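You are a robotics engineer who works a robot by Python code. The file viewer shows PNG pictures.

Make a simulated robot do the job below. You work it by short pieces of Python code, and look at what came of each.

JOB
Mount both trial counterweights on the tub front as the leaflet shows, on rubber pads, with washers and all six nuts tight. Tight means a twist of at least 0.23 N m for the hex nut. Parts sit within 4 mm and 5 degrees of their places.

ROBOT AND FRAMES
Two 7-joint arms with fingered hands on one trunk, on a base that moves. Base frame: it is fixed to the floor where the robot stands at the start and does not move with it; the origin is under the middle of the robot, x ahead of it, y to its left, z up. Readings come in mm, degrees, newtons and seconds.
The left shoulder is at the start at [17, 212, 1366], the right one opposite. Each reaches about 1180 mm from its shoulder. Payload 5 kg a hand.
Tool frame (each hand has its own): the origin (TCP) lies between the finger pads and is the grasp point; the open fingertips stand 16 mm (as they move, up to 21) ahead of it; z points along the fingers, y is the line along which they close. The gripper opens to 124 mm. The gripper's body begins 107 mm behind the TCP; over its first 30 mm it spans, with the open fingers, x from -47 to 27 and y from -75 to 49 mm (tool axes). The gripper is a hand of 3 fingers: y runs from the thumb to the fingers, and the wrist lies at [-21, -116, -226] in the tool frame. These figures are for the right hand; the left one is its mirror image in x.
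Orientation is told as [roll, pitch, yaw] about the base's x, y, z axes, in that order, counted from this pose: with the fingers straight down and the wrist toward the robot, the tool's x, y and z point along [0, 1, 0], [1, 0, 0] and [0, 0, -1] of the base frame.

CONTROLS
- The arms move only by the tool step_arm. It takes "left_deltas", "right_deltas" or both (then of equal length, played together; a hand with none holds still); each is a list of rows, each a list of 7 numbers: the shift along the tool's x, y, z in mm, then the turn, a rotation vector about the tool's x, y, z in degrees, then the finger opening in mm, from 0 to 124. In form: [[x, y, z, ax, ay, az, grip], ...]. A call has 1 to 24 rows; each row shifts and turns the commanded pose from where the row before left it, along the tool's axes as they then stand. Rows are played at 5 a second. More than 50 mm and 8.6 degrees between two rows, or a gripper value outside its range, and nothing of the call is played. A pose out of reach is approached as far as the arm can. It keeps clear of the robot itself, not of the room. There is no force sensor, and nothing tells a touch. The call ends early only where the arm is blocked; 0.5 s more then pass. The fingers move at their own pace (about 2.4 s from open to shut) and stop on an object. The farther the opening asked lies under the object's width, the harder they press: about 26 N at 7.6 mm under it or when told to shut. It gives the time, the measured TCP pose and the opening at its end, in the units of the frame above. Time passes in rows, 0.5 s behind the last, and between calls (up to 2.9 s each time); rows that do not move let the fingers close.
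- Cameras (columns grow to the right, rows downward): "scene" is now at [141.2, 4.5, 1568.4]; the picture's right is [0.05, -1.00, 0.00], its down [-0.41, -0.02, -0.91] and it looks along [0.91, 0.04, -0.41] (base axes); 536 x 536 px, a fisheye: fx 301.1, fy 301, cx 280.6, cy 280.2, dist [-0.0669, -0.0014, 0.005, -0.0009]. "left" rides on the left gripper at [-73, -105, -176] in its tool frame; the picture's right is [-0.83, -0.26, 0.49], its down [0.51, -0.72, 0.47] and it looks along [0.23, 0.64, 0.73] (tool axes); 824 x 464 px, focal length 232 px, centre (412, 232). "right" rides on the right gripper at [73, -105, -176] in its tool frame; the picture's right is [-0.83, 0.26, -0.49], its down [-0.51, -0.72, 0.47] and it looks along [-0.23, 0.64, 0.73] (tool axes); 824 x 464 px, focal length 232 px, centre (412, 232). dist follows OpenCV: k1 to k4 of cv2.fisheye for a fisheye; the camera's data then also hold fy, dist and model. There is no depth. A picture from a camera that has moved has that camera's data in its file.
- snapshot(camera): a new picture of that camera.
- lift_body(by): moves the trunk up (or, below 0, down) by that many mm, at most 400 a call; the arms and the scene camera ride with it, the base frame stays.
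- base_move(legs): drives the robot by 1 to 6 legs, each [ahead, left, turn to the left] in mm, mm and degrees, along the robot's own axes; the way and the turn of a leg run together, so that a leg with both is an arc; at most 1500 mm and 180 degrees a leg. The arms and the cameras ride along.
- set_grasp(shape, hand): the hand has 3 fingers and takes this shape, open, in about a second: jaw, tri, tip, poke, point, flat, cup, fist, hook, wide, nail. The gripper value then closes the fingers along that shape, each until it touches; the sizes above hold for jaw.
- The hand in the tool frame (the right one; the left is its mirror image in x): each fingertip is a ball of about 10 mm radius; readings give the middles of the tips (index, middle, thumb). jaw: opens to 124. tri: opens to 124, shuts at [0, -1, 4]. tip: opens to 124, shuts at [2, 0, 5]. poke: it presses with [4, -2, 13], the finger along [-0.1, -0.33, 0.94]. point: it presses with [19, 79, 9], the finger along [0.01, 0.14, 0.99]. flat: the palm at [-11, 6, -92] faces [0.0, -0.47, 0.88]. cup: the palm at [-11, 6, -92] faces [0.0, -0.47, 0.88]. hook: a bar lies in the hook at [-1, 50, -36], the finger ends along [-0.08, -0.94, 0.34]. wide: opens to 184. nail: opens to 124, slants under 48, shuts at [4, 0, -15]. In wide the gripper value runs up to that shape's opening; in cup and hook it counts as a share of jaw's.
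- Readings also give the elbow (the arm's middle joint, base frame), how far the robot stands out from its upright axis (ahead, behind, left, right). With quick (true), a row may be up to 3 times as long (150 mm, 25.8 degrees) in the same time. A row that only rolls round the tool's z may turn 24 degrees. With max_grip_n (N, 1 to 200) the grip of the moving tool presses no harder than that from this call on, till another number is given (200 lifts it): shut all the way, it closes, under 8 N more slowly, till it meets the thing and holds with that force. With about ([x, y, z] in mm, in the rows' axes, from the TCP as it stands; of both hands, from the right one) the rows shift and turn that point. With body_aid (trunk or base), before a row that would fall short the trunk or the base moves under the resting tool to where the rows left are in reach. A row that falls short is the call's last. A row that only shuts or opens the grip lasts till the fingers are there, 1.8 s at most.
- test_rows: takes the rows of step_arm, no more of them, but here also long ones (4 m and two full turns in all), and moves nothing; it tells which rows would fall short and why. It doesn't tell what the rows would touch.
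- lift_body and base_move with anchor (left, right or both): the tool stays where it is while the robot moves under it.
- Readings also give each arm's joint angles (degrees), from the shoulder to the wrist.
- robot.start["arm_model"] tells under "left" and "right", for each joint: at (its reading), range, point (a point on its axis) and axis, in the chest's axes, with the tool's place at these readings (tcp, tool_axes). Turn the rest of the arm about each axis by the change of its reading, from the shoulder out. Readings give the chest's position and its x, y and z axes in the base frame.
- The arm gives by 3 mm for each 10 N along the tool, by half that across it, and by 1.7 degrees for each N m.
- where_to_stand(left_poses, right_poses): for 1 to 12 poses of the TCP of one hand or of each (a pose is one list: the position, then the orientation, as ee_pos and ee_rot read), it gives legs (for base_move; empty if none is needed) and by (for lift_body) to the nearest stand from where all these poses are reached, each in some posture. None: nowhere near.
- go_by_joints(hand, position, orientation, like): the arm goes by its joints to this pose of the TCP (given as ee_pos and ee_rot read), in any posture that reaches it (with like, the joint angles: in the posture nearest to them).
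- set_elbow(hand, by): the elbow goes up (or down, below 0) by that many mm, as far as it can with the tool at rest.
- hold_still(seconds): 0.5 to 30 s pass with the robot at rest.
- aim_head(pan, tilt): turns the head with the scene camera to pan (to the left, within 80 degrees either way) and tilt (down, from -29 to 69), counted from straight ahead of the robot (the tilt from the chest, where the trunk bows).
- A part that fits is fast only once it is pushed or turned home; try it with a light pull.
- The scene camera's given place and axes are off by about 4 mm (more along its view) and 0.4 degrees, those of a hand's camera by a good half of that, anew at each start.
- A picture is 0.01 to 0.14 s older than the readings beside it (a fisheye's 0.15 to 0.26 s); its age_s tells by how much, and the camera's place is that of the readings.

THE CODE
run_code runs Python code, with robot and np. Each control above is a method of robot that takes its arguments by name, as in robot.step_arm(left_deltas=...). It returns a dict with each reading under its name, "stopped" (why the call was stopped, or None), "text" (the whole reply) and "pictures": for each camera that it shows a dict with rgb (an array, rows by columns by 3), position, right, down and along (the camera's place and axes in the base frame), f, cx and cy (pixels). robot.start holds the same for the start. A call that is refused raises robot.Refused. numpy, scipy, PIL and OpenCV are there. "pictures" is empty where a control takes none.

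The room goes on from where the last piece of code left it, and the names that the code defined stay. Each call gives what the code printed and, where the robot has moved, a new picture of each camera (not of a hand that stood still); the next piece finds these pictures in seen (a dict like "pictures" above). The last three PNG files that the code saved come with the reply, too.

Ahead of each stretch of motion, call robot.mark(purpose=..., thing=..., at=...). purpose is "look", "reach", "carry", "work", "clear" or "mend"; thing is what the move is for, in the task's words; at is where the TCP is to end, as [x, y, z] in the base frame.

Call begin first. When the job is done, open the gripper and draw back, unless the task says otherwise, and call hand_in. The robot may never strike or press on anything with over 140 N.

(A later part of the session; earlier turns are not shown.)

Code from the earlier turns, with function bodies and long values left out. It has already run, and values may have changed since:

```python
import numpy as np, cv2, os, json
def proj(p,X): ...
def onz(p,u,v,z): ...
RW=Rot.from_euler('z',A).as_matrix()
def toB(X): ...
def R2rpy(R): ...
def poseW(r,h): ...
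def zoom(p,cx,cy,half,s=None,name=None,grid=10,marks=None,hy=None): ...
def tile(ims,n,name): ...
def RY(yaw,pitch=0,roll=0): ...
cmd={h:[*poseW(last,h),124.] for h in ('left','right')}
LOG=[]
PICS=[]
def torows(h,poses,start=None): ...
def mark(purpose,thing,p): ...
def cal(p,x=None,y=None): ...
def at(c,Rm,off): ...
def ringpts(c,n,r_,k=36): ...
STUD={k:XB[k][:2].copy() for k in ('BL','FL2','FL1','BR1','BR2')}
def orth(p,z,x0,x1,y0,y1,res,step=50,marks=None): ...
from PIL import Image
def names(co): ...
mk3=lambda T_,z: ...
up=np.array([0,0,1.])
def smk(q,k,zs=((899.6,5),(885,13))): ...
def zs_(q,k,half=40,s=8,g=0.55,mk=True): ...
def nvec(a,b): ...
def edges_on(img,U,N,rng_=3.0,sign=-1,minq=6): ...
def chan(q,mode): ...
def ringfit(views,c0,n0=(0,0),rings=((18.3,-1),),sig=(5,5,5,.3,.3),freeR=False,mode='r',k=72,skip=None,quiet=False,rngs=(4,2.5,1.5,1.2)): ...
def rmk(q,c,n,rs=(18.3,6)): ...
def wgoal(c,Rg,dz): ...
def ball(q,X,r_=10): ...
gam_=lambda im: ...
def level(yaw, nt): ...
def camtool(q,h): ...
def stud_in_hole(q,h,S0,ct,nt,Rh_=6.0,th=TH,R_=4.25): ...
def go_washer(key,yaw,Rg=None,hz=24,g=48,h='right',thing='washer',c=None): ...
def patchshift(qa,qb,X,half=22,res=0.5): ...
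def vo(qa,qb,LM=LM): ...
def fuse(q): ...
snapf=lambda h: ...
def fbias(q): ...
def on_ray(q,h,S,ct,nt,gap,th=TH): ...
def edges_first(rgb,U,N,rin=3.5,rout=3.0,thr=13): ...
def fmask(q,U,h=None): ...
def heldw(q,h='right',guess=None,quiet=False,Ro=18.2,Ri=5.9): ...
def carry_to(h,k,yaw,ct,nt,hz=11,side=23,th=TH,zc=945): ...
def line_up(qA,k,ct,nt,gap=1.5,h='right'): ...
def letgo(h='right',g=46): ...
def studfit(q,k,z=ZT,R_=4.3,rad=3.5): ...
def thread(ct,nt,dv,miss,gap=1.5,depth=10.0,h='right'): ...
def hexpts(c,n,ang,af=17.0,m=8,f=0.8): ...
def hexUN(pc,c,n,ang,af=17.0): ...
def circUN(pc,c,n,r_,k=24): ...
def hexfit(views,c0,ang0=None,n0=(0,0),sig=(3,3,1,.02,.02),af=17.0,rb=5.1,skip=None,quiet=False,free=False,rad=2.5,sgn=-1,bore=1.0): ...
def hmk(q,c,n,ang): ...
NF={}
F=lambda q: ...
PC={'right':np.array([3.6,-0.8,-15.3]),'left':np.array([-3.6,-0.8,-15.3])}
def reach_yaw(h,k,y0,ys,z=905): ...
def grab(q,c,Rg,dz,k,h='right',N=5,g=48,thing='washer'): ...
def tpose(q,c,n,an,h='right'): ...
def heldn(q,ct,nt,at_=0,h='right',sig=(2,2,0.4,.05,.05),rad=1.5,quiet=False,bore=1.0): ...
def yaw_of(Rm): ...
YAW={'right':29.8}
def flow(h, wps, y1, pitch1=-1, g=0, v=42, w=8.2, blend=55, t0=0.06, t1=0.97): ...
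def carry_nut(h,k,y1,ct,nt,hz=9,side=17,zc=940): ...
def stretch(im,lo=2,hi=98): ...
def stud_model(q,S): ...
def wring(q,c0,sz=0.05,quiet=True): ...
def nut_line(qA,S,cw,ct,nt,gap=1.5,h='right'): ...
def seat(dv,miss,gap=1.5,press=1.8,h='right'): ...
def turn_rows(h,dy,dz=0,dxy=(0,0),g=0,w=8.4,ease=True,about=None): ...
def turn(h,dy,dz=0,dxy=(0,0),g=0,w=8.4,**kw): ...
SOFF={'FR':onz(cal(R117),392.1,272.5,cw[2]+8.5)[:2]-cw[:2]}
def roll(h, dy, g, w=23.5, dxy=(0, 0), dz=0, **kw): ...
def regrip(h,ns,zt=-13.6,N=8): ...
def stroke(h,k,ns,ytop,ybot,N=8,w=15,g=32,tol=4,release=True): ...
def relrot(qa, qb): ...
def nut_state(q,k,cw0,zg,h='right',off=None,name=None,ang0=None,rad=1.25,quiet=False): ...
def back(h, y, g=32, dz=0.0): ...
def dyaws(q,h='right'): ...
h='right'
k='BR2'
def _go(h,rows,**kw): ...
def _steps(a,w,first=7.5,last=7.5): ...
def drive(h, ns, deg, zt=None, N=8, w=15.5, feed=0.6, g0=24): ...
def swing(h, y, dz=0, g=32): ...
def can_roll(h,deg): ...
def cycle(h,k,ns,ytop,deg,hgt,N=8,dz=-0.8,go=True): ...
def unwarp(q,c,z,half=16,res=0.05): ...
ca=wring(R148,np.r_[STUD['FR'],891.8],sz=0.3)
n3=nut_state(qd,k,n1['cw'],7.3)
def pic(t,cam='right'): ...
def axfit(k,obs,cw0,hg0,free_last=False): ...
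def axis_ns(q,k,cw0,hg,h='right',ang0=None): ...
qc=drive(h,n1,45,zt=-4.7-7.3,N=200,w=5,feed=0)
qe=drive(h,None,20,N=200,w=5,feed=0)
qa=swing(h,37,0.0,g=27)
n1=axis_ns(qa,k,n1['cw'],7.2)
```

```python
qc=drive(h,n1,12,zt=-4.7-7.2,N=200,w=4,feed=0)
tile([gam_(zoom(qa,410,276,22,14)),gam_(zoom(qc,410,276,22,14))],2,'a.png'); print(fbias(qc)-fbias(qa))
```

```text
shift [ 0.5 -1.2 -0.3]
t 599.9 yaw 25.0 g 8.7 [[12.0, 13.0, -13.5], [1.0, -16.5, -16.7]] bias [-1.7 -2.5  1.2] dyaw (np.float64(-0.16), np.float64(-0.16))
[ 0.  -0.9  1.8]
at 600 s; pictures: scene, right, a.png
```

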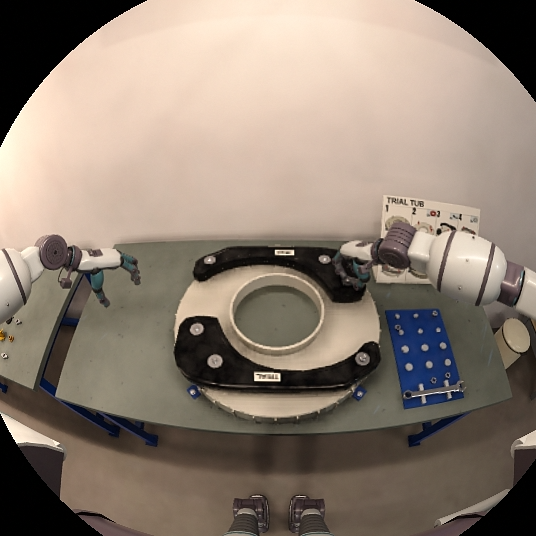

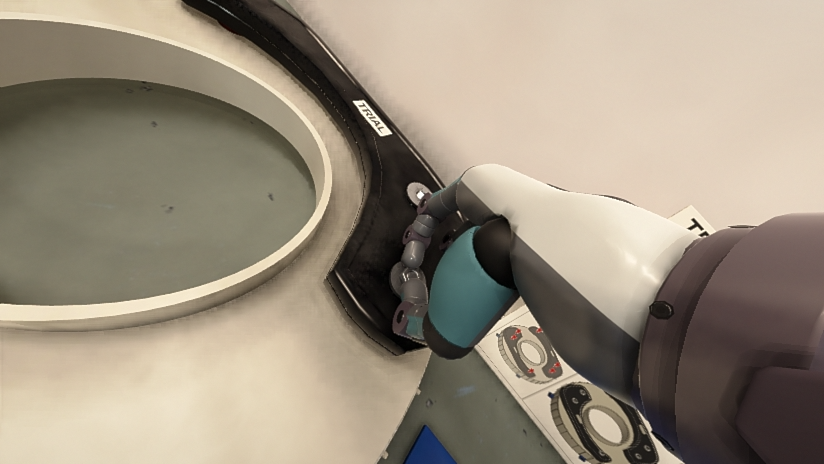

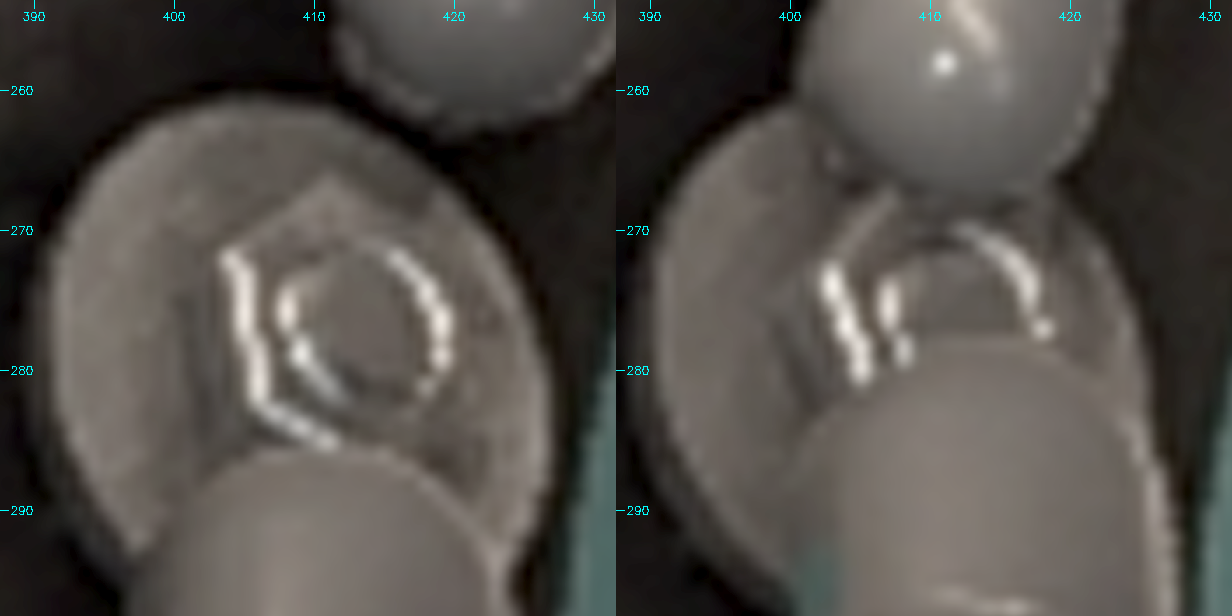

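```python
cands=[]
for i,q_ in enumerate(PICS):
    if q_['cam']!='right' or q_.get('read') is None: continue
    try:
        pc=cal(q_); P=np.array([[77,-1082,802],[77,-1270,802.]]); U=proj(pc,P); dep=(P-pc['position'])@pc['along']
    except Exception as e: continue
    for j in (0,1):
        if dep[j]>50 and 20<U[j,0]<800 and 20<U[j,1]<440 and not fmask(q_,U[j:j+1])[0] and U[j,0]<420: cands.append((j,round(np.linalg.norm(P[j]-pc['position'])),round(dep[j]),i,q_['read']['t'],np.round(U[j]).tolist()))
for j in (0,1): print(sorted([c for c in cands if c[0]==j],key=lambda c:c[1])[:8])
```

```text
[(0, 212, 177, 169, 347.3, [260.0, 218.0]), (0, 213, 209, 193, 409.1, [371.0, 211.0]), (0, 214, 208, 194, 413.0, [359.0, 213.0]), (0, 216, 179, 170, 351.0, [257.0, 224.0]), (0, 223, 164, 162, 334.3, [218.0, 140.0]), (0, 227, 160, 187, 392.1, [180.0, 204.0]), (0, 232, 166, 188, 396.2, [187.0, 211.0]), (0, 243, 183, 163, 337.0, [222.0, 166.0])]
[(1, 163, 131, 162, 334.3, [346.0, 393.0]), (1, 181, 126, 9, 26.5, [174.0, 205.0]), (1, 189, 150, 163, 337.0, [333.0, 392.0]), (1, 193, 137, 8, 24.2, [181.0, 215.0]), (1, 195, 180, 2, 20.1, [316.0, 217.0]), (1, 195, 180, 4, 20.1, [316.0, 217.0]), (1, 210, 151, 10, 27.9, [188.0, 234.0]), (1, 227, 178, 159, 331.8, [321.0, 391.0])]
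at 600 s; pictures: none, as the robot has not moved
```

```python
ims=[]
for i in (169,193,162,9,2):
    ims.append(gam_(orth(fuse(PICS[i]) if 'cmd' not in PICS[i] else PICS[i],802,45,115,-1300,-1050,0.2,step=10)))
tile(ims[:3],1,'a.png'); tile(ims[3:],1,'b.png')
q_=PICS[193]; q2=PICS[162]
tile([gam_(zoom(q_,371,211,28,12)),gam_(zoom(q2,346,393,40,8))],2,'c.png')
```

```text
at 600 s; pictures: a.png, b.png, c.png
```

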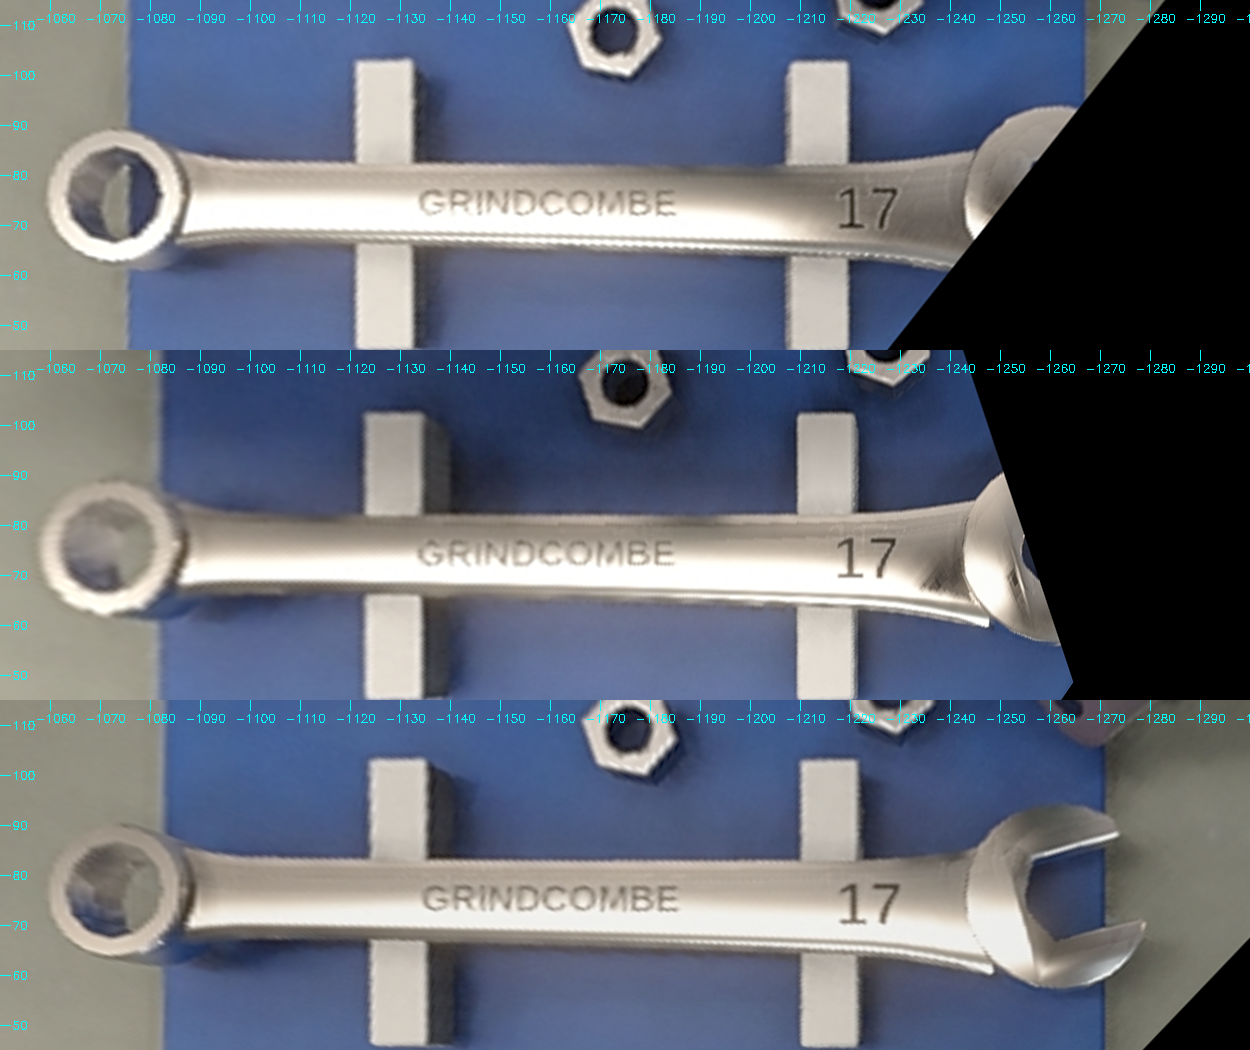

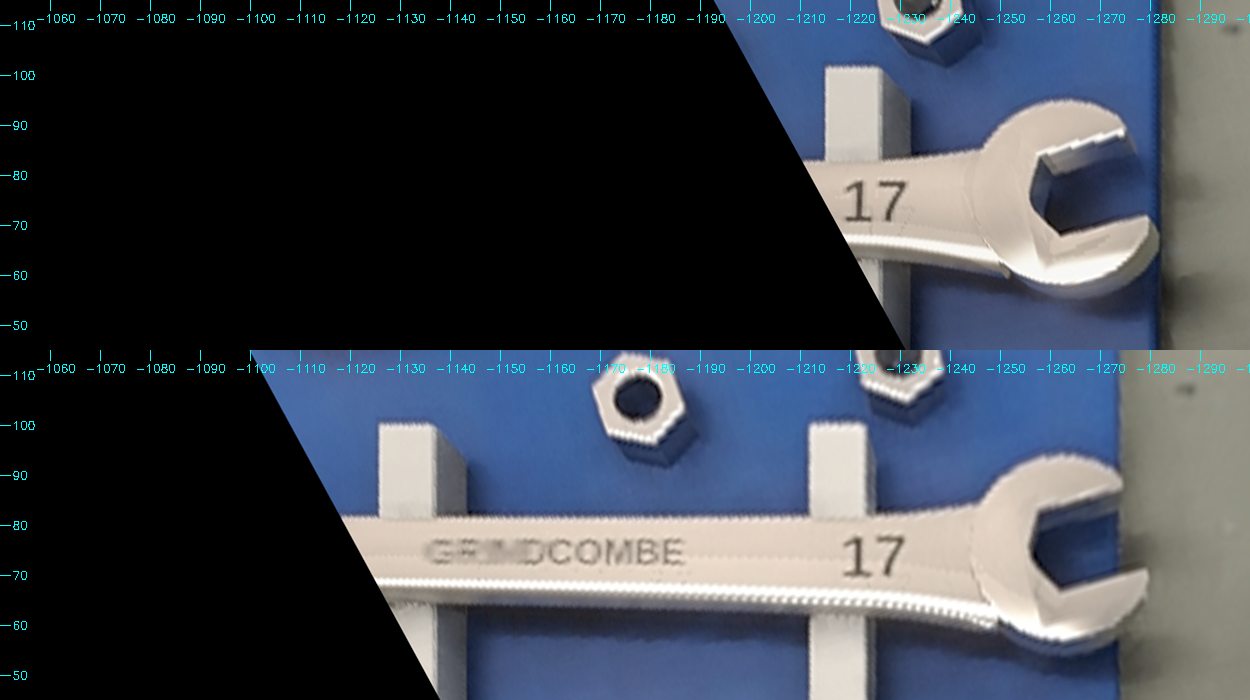

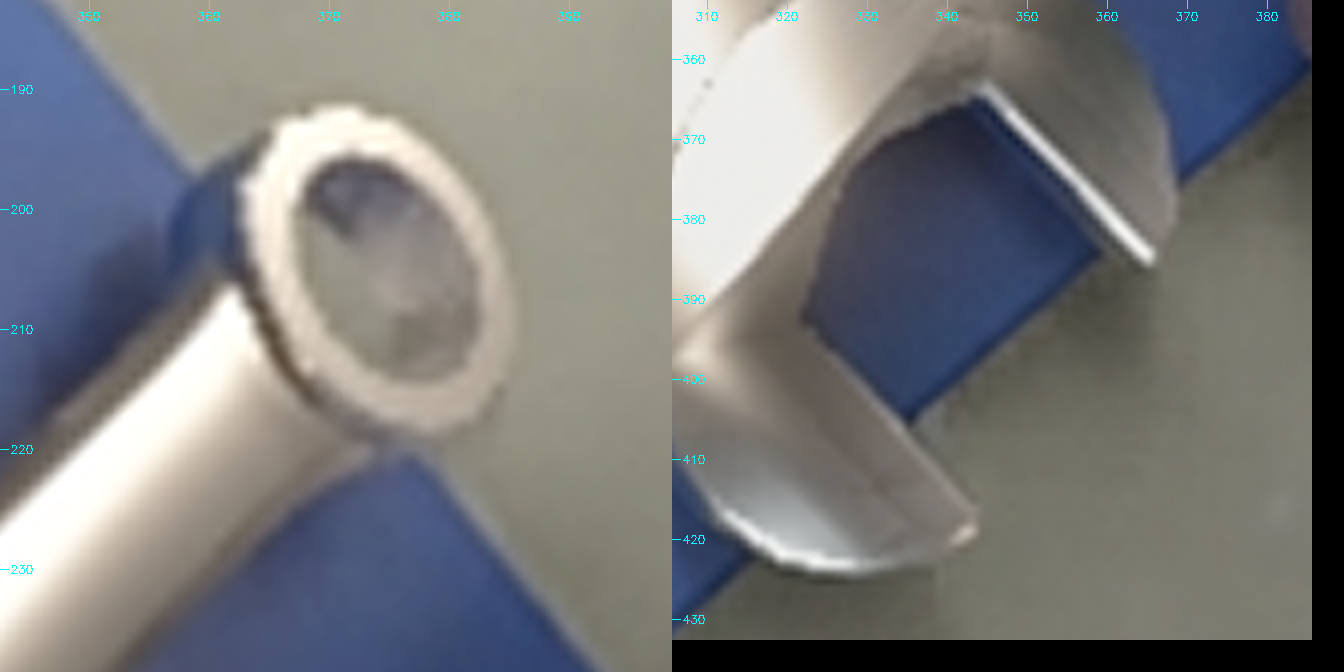

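```python
mark('clear','hex nut',cmd[h][0])
qd=swing(h,YAW[h],g=30); n3=axis_ns(qd,k,n1['cw'],7.2); FLAT={'FR':50.0,'BR2':n3['an']%60}; CW={'FR':ca,'BR2':n3['cw']}; imd=n3['im']
key='N3'; yaw=123.8
t=robot.test_rows(right_deltas=torows(h,[[np.array([380,-1080,930.]),RY(75,-1),36],[wgoal(NF[key][0],RY(yaw,-1),0),RY(yaw,-1),36]])); print(t['text'][:100]); assert 'every row' in t['text']
q,Rg=go_washer(None,yaw,Rg=RY(yaw,-1),hz=22,g=36,thing='hex nut',c=NF[key][0]); YAW[h]=yaw; q=fuse(q)
cn,nn,an=hexfit([q],NF[key][0]-[0,0,0.5],ang0=yaw,sig=(3,3,0.5,.02,.02),skip=fmask,af=17.2)
u=proj(cal(q),cn); print(u,fbias(q))
tile([imd,gam_(zoom(q,u[0],u[1],22,14,marks=hmk(q,cn,nn,an)))],2,'a.png')
```

```text
t 601.2 yaw 25.0 g 30.8 [[5.6, 26.1, -13.9], [2.1, -25.7, -16.5]] bias [-1.9 -1.8 -0. ] dyaw (np.float64(-0.02), np.float64(-0.02))
nut top over washer 7.09 side 0.3 flats 35.0 in tool [4.5, -1.3, -11.2] rel 10.0 score 0.48
every row is in reach
right fingertips at the last pose, as now bent (base frame): [[1599.0, -813.0,
t604.9 right p [  346.5 -1241.5   811.8] rpy [  0.2  -1.  123.7] dp [-0.6 -2.6  2.6] dr [-0.11, 0.17, -0.1] g 35.5 tips [[3.6, 27.9, -13.6], [-13.4, -5.1, -57.3], [3.3, -29.7, -17.3]]
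c [345.07, -1241.15, 801.48] flats 3.4 tilt [0.0, 0.2] af,rb [17.2, 5.1] inl 54 / 57
[406.5 283. ] [-0.8 -2.8  1.7]
at 605 s; pictures: scene, right, a.png
```

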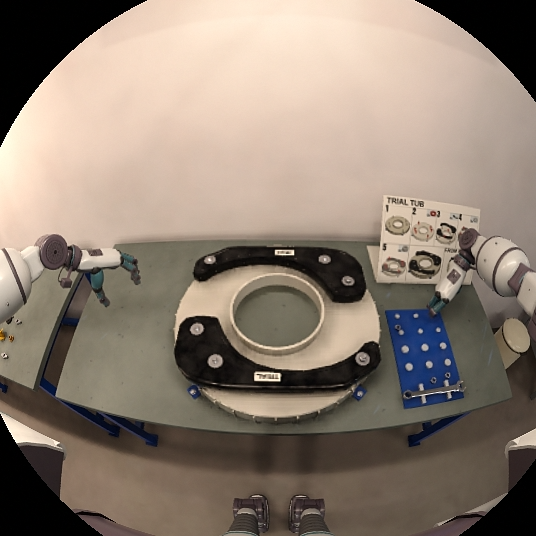

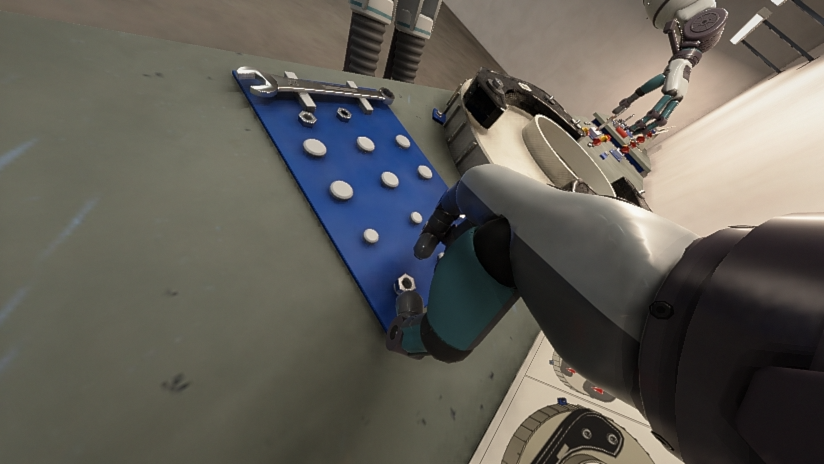

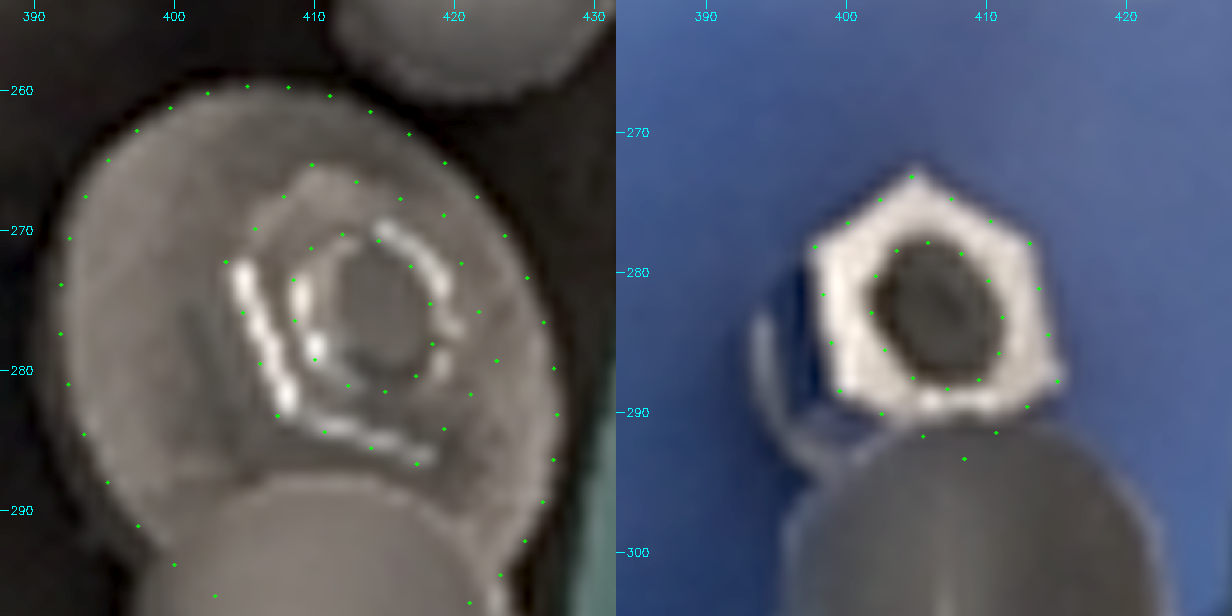

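```python
k='BR1'
q0,q1=grab(q,cn,Rg,0.5,k,N=6,g=30,thing='hex nut')
_,t0=heldn(q0,*tpose(q0,cn,nn,an),sig=(2,2,0.4,.01,.01),rad=2.5)
w1,(ct,nt,af)=heldn(q1,np.array([3.9,-1.9,-13.0]),t0[1],t0[2],sig=(1.5,1.5,0.3,.01,.01))
tile([gam_(zoom(q0,410,276,22,14)),gam_(zoom(q1,410,276,22,14,marks=hmk(q1,*w1))),gam_(zoom(q1,410,276,22,14))],3,'a.png')
for y1 in (185,195,205,215):
    t=reach_yaw(h,k,y1*0.5+62,[y1]); print(y1,t['text'][:120].split('\n')[0])
for y0 in (-95,-105,-115):
    t=reach_yaw(h,k,150,[190,130,70,10,-50,y0]); print(y0,t['text'][:120].split('\n')[0])
```

```text
shut 12.6 [[5.5, 14.1, -14.8], [-13.3, -4.7, -60.1], [3.3, -18.8, -17.2]] (array([  334.3, -1229.2,   801.3]), array([  354.4, -1255.4,   803.2]))
lifted 11.3 [[5.5, 14.1, -14.8], [-12.8, -2.7, -70.2], [3.3, -18.8, -17.2]]
c [345.47, -1241.29, 801.46] flats 3.6 tilt [-0.0, 0.2] af,rb [17.2, 5.1] inl 69 / 72
   in tool [2.5, -2.1, -14.68] normal [0.2, 1.1] flat -0.1 px [417.1, 276.4]
c [345.76, -1239.23, 827.53] flats 12.9 tilt [0.0, 0.3] af,rb [17.2, 5.1] inl 27 / 29
   in tool [1.67, -0.87, -13.05] normal [0.1, 1.1] flat 9.3 px [417.3, 276.2]
185 right hand would fall short: row 2 (row 2: the arm is stretched; short by 1.0 mm and 27.0 degrees; the last pose is in r
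195 right hand would fall short: row 1, 2 (row 1: the arm is stretched; short by 6.0 mm and 1.0 degrees; another posture of 
205 right hand would fall short: row 1, 2 (row 1: the arm is stretched; short by 10.0 mm and 1.0 degrees; another posture of
215 right hand would fall short: row 1, 2 (row 1: the arm is stretched; short by 10.0 mm and 1.0 degrees; another posture of
-95 right hand would fall short: row 2, 3 (row 2: the arm is stretched; short by 2.0 mm and 32.0 degrees; another posture of
-105 right hand would fall short: row 2, 3 (row 2: the arm is stretched; short by 2.0 mm and 32.0 degrees; another posture of
-115 right hand would fall short: row 2, 3 (row 2: the arm is stretched; short by 2.0 mm and 32.0 degrees; another posture of
at 609 s; pictures: scene, right, a.png
```

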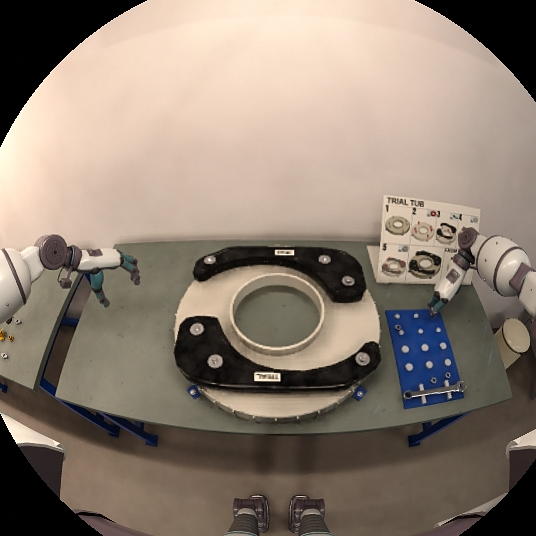

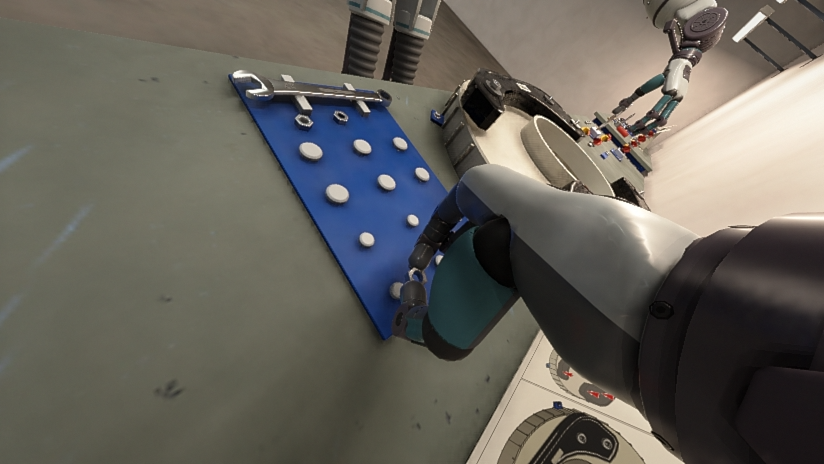

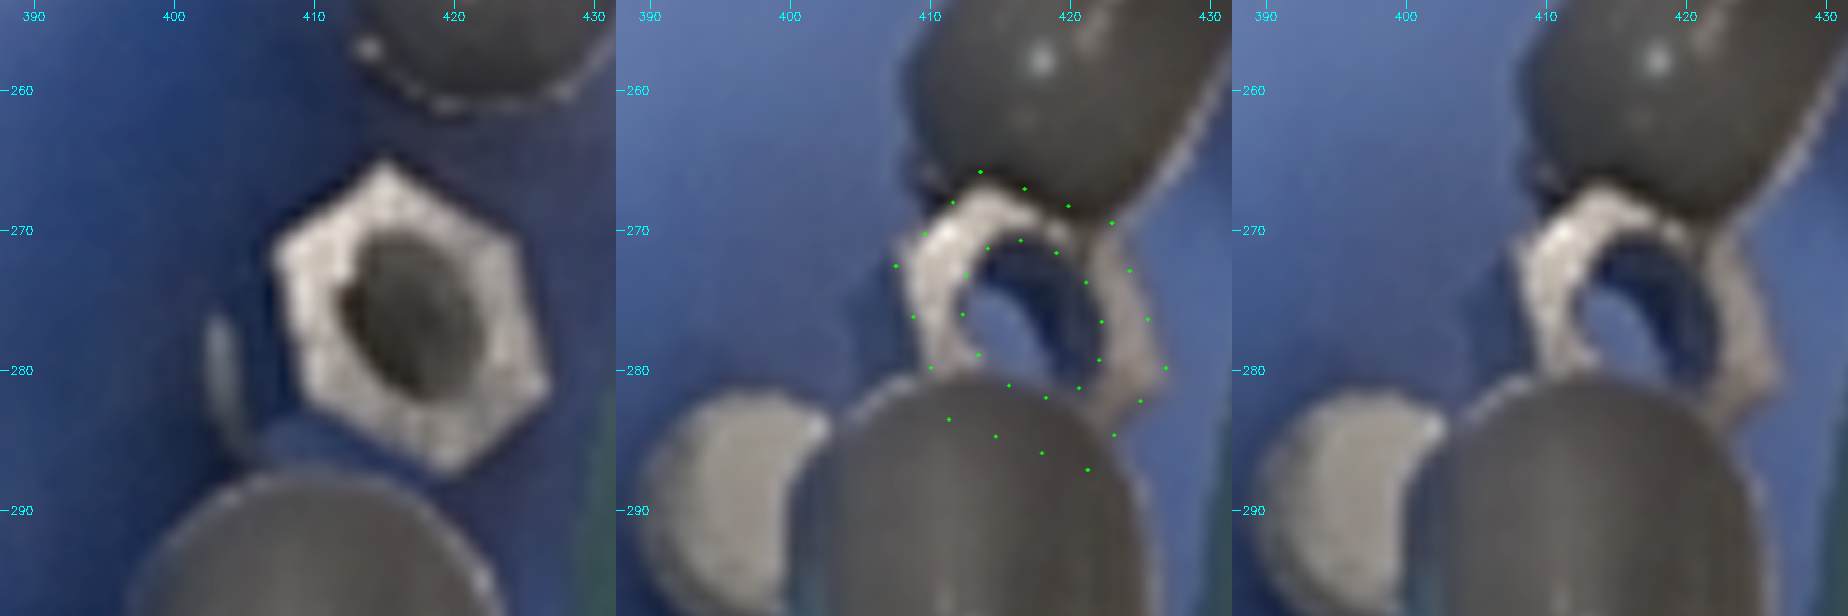

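```python
ct=np.array([2.45,-1.95,-14.6])
r_=LOG[-1]; print({k_:v for k_,v in r_.items() if k_ not in ('text','pictures') and not k_.startswith('left')})
def poses(k,ys,z=905): return [[*[float(x) for x in toB(at([*STUD[k],z],RY(y),PC[h]))],*[float(x) for x in R2rpy(RW@RY(y))]] for y in ys]
for kk in ('BR1','BL','FL2','FL1'):
    t=robot.where_to_stand(right_poses=poses(kk,[205,180,150,90,0,-60,-95])); print(kk,t['text'])
for y0 in (-100,-115,-130,-145):
    t=reach_yaw(h,k,140,[150,130,70,10,-50,y0]); print(y0,t['text'][:160].split('\n')[0])
```

```text
{'stopped': None, 't': 608.8, 'right_ee_pos': [1622.7, -811.8, 815.5], 'right_ee_rot': [0.3, -0.9, 164.7], 'right_grip_width': 11.3, 'right_shape': 'nail', 'right_fingertips': [[5.5, 14.1, -14.8], [-12.8, -2.7, -70.2], [3.3, -18.8, -17.2]], 'right_joint angles': [73.0, 49.2, -83.9, 47.9, 116.7, -91.2, -130.9], 'right_elbow': [1407.4, -1053.4, 1212.3], "right joints allow a turn about the tool's z of": [90.0, -50.0], 'trunk travel left (down, up)': [-549.0, 14.0], 'robot x, y, heading': [804.9, -849.8, 41.5], 'stands out': [783.0, 260.0, 756.0, 694.0], 'chest position': [802.6, -850.1, 1369.5], 'chest axes': [[0.7405, 0.6473, -0.1808], [-0.6582, 0.7529, 0.0], [0.1361, 0.119, 0.9835]], 'head pan, tilt': [-0.1, 48.0]}
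BR1 legs: [[150.0, 0.0, 0.0]]
by: -100.0
BL legs: [[225.0, 75.0, 0.0]]
by: -100.0
FL2 legs: []
by: -200.0
FL1 legs: []
by: 0.0
-100 every row is in reach
-115 every row is in reach
-130 every row is in reach
-145 every row is in reach
at 609 s; pictures: scene
```

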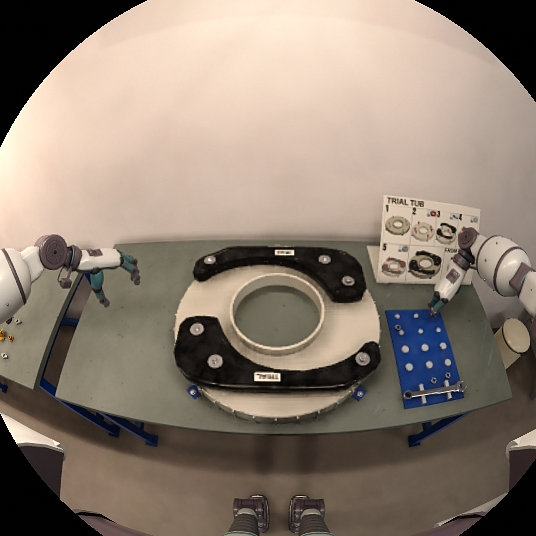

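```python
ytop=130
qA=carry_nut(h,k,ytop,ct,nt)
cw=ringfit([qA],[*STUD[k],891.8],rings=((18.2,-1),),sig=(3,3,1,.01,.01),skip=fmask)[0]
wA,tA=heldn(qA,ct,nt,1,sig=(1,1,0.2,.01,.01))
uS=proj(cal(qA),cw+[0,0,9.2]); print(uS)
tile([gam_(zoom(qA,392,275,16,24,marks=proj(cal(qA),ringpts(cw+[0,0,9.2],up,4.3,16)))),gam_(zoom(qA,414,275,16,24,marks=hmk(qA,*wA)))],2,'a.png')
Image.fromarray(gam_(zoom(qA,394,276,18,24))).save('b.png')
```

```text
14 rows: every row is in reach
right fingertips at the last pose, as now bent (base frame): [[1478.0, -417.0, 918.0], [1497.0, -401.0, 973.0], [1511.0, -419.0, 920.0]]
t 612.1 g 11.3 bias [-1.5 -3.  -0.3] [83.8, 12.5, -84.1, 27.7, 113.7, -93.5, -117.2] [  177.5 -1007.5  1234.4]
c [494.81, -864.99, 892.12] tilt 0.1 toward -46 R [18.2] inl 58 / 60 med 0.06
c [508.81, -854.95, 917.75] flats 14.3 tilt [-0.8, 0.7] af,rb [17.2, 5.1] inl 28 / 28
   in tool [2.06, -1.85, -14.61] normal [0.2, 1.1] flat 4.3 px [417.6, 276.4]
[392.8 272.3]
at 612 s; pictures: scene, right, a.png, b.png
```

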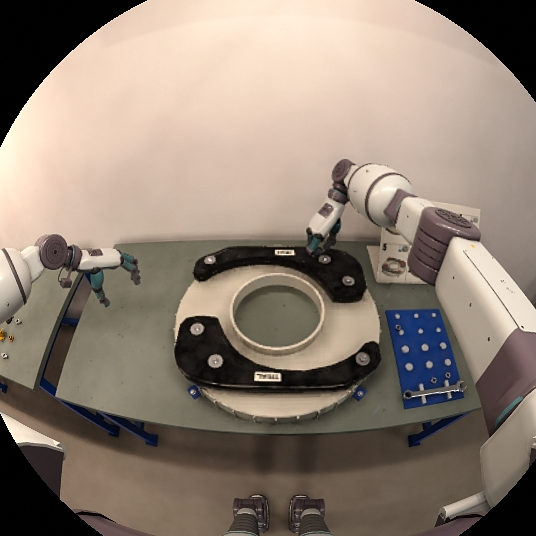

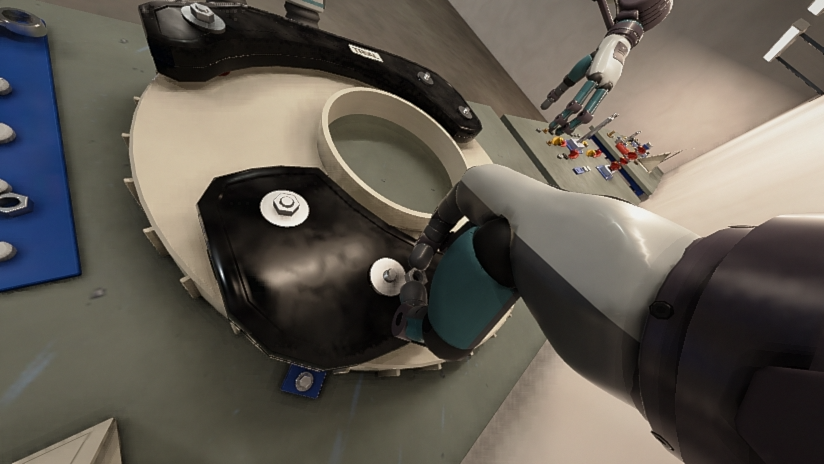

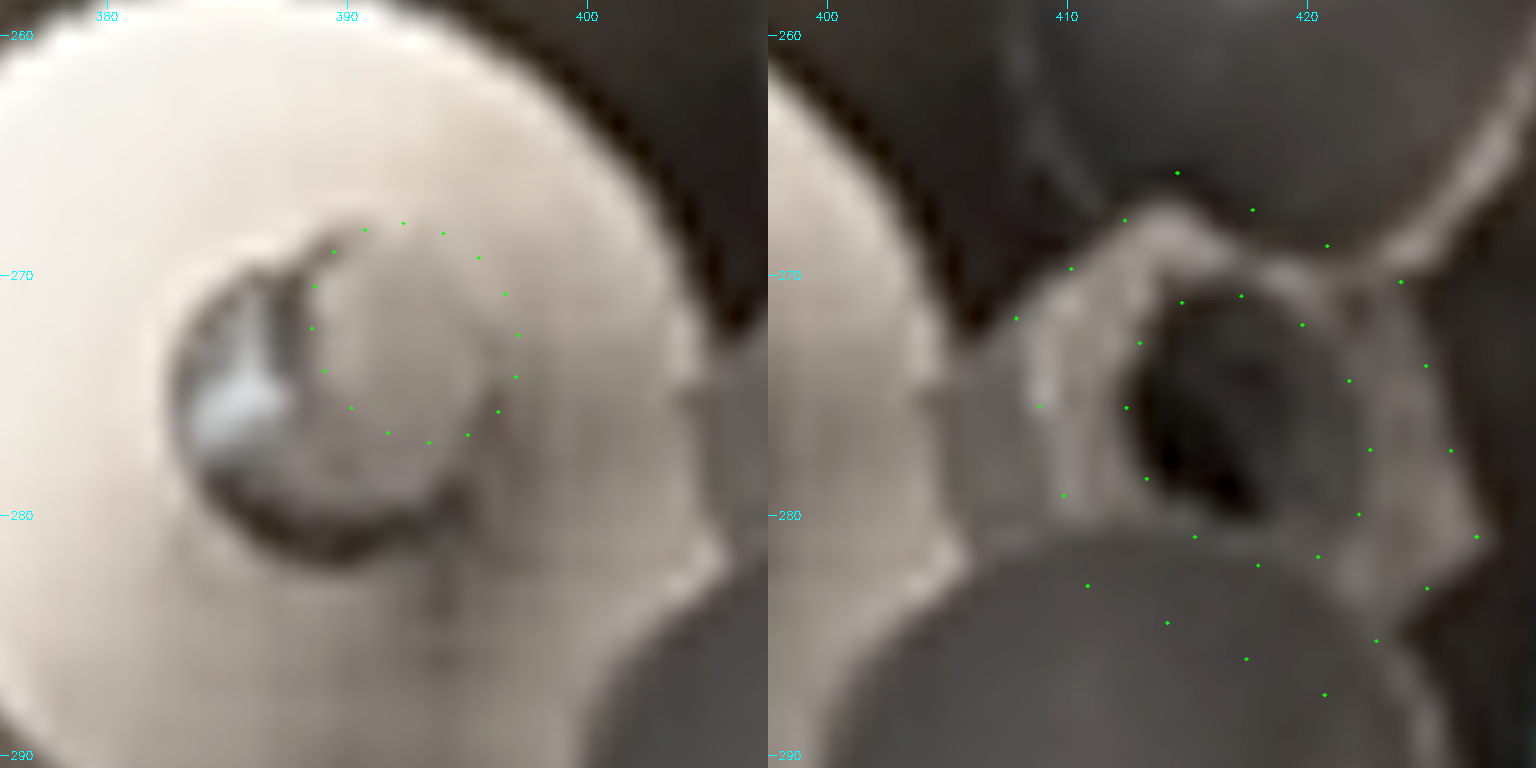

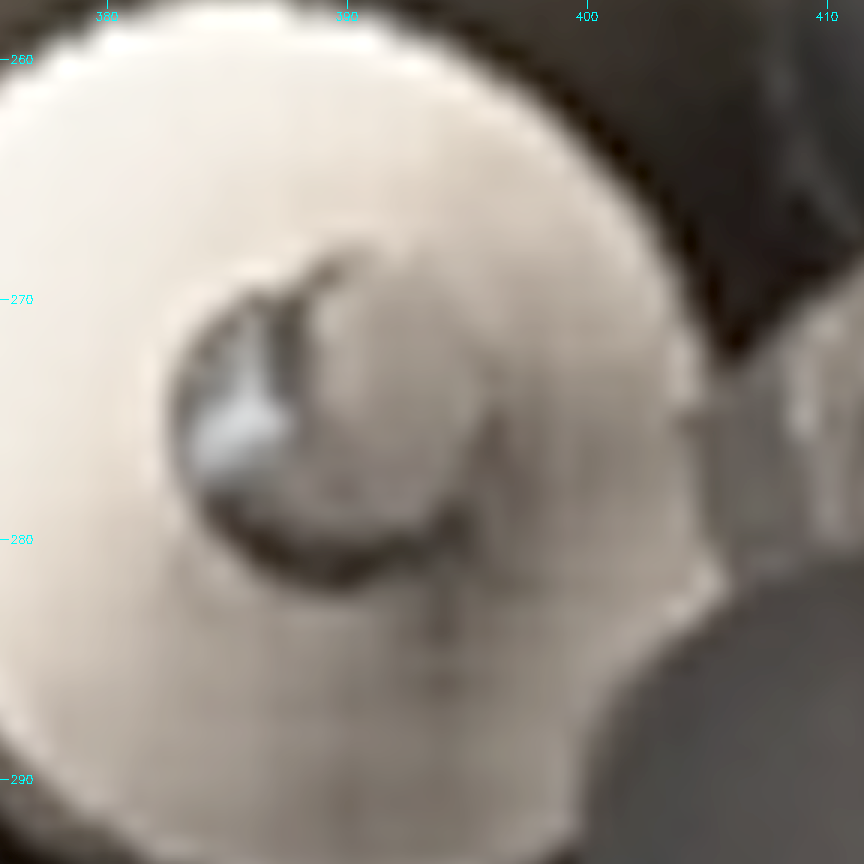

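```python
ct,nt=tA[0],tA[1]
S=onz(cal(qA),392.4,272.6,cw[2]+9.0); SOFF[k]=S[:2]-cw[:2]; print(SOFF[k])
dv,miss,qB,cwB,SB=nut_line(qA,S,cw,ct,nt,gap=2.5)
wB,tB=heldn(qB,ct,nt,2,sig=(1.5,1.5,0.3,.02,.02),rad=1.5); print(qB['read']['right_grip_width'],dv)
```

```text
[ 0.  -0.4]
c [494.44, -865.13, 892.72] tilt 0.0 toward 136 R [18.2] inl 22 / 27 med 0.18
miss [-0.2 -1.2  0. ] bias [-1.7 -2.   0.3]
c [494.95, -866.03, 912.42] flats 17.7 tilt [-0.8, 0.7] af,rb [17.2, 5.1] inl 23 / 26
   in tool [1.83, -2.0, -14.61] normal [0.1, 1.0] flat 7.7 px [417.7, 276.6]
11.3 [ 0.1 -0.7  1. ]
at 613 s; pictures: scene, right, a.png
```

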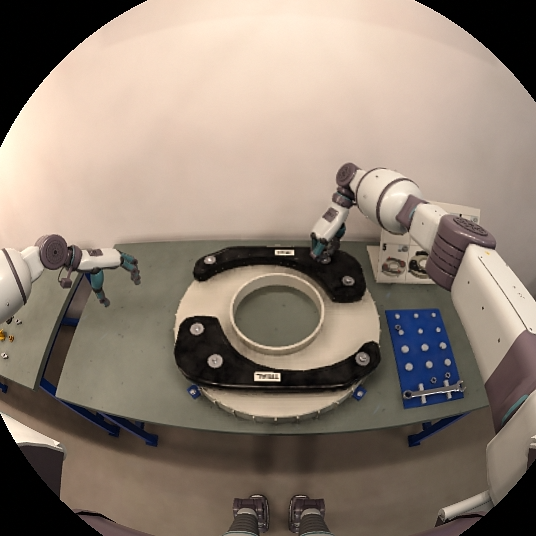

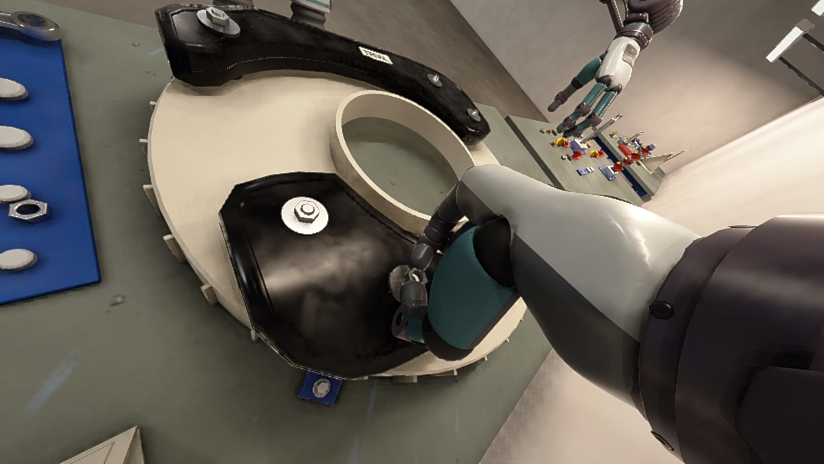

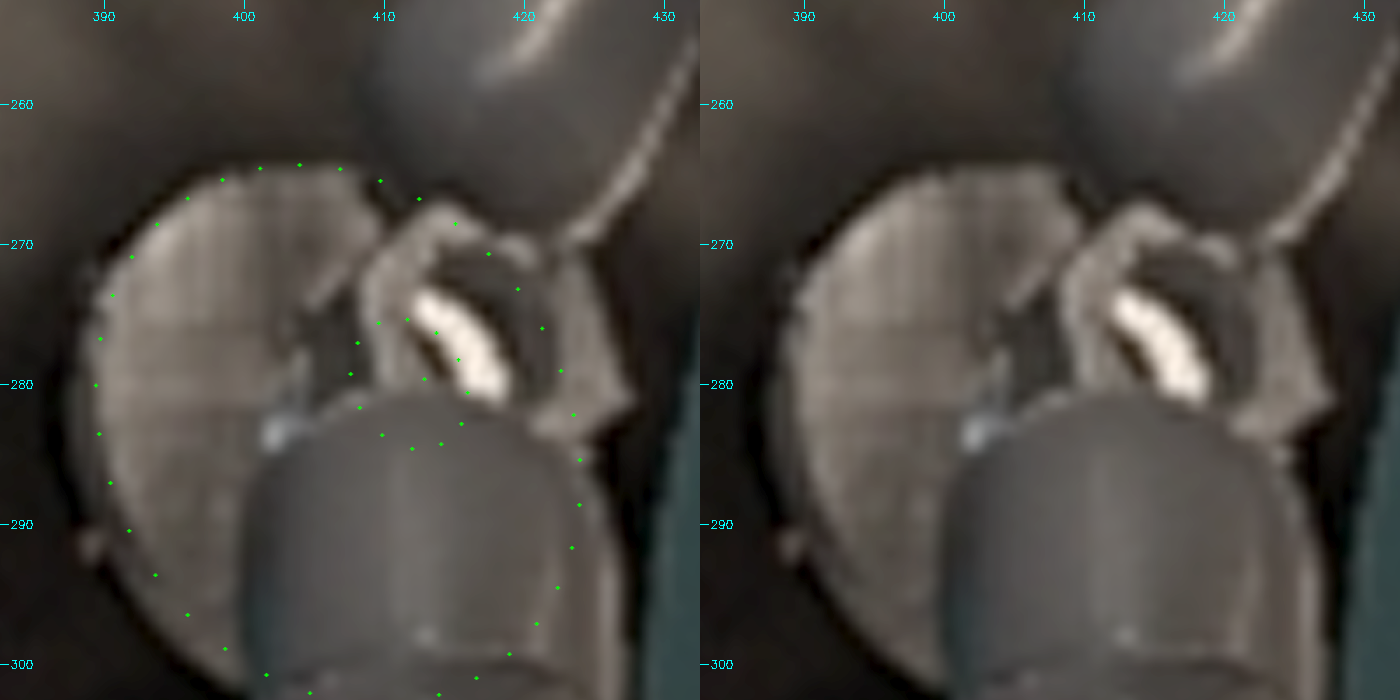

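```python
qS=seat(dv,miss*0.85,gap=2.5,press=3.2)
ns=nut_state(qS,k,cwB,13.3,ang0=YAW[h]+3); print(qS['read']['right_grip_width'],fbias(qS)-fbias(qB))
wS,tS=heldn(qS,ct,nt,2,sig=(1.5,1.5,0.3,.05,.05),rad=1.5)
tile([ns['im'],gam_(zoom(qS,410,276,22,14))],2,'a.png')
```

```text
nut top over washer 12.7 side 0.23 flats 15.5 in tool [2.1, -2.1, -14.6] rel 5.6 score 0.7
11.2 [ 0.8 -0.6 -1. ]
c [495.1, -865.65, 905.41] flats 15.3 tilt [-0.8, -0.1] af,rb [17.2, 5.1] inl 25 / 28
   in tool [2.05, -1.84, -14.62] normal [0.7, 0.4] flat 5.4 px [417.6, 276.4]
at 614 s; pictures: scene, right, a.png
```

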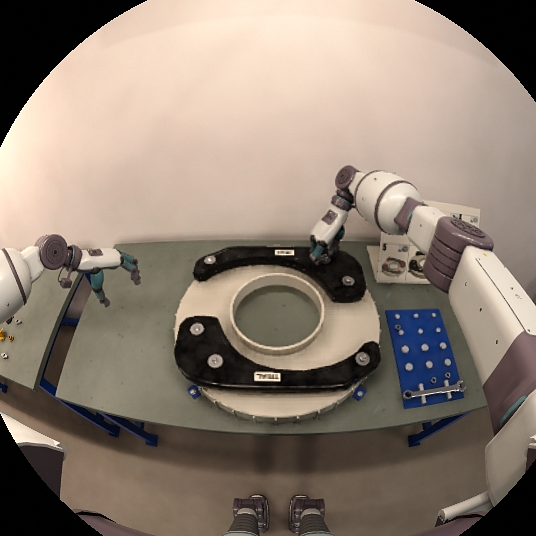

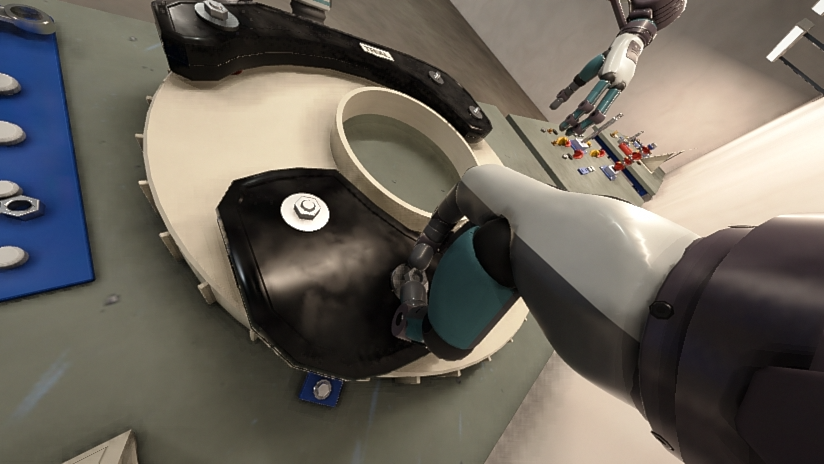

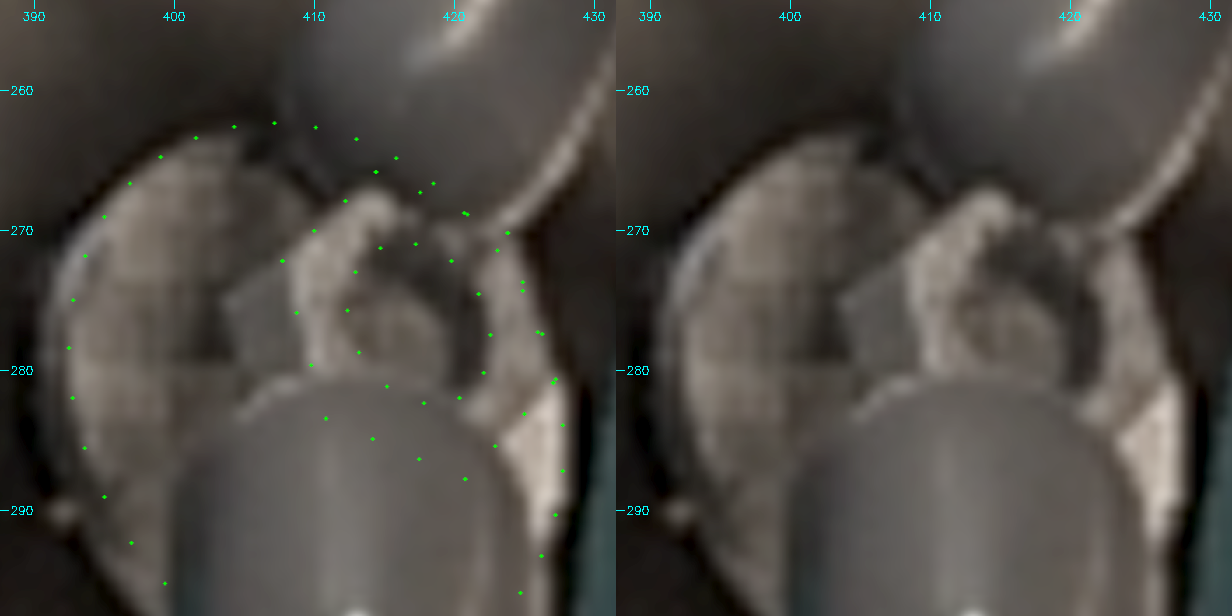

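```python
def first_stroke(h,ctr,deg,feed=1.2,N=8):
    old=PC[h].copy(); PC[h]=np.array([ctr[0],ctr[1],old[2]])
    try: return drive(h,None,deg,N=N,feed=feed)
    finally: PC[h]=old
print(can_roll(h,-260))
mark('work','hex nut',cmd[h][0]-[0,0,5])
qc=first_stroke(h,[2.3,-2.0],260)
n2=nut_state(qc,k,ns['cw'],12.0,ang0=YAW[h]+5)
tile([gam_(zoom(qc,410,276,22,14)),n2['im']],2,'a.png')
```

```text
every row is in reach
t 618.5 yaw -130.0 g 10.3 [[6.1, 14.5, -13.8], [2.4, -18.8, -16.3]] bias [-2.5 -1.6  0.1] dyaw (np.float64(-0.08), np.float64(-0.01))
nut top over washer 12.71 side 0.52 flats 57.5 in tool [2.2, -2.5, -15.1] rel 7.6 score 0.6
at 619 s; pictures: scene, right, a.png
```

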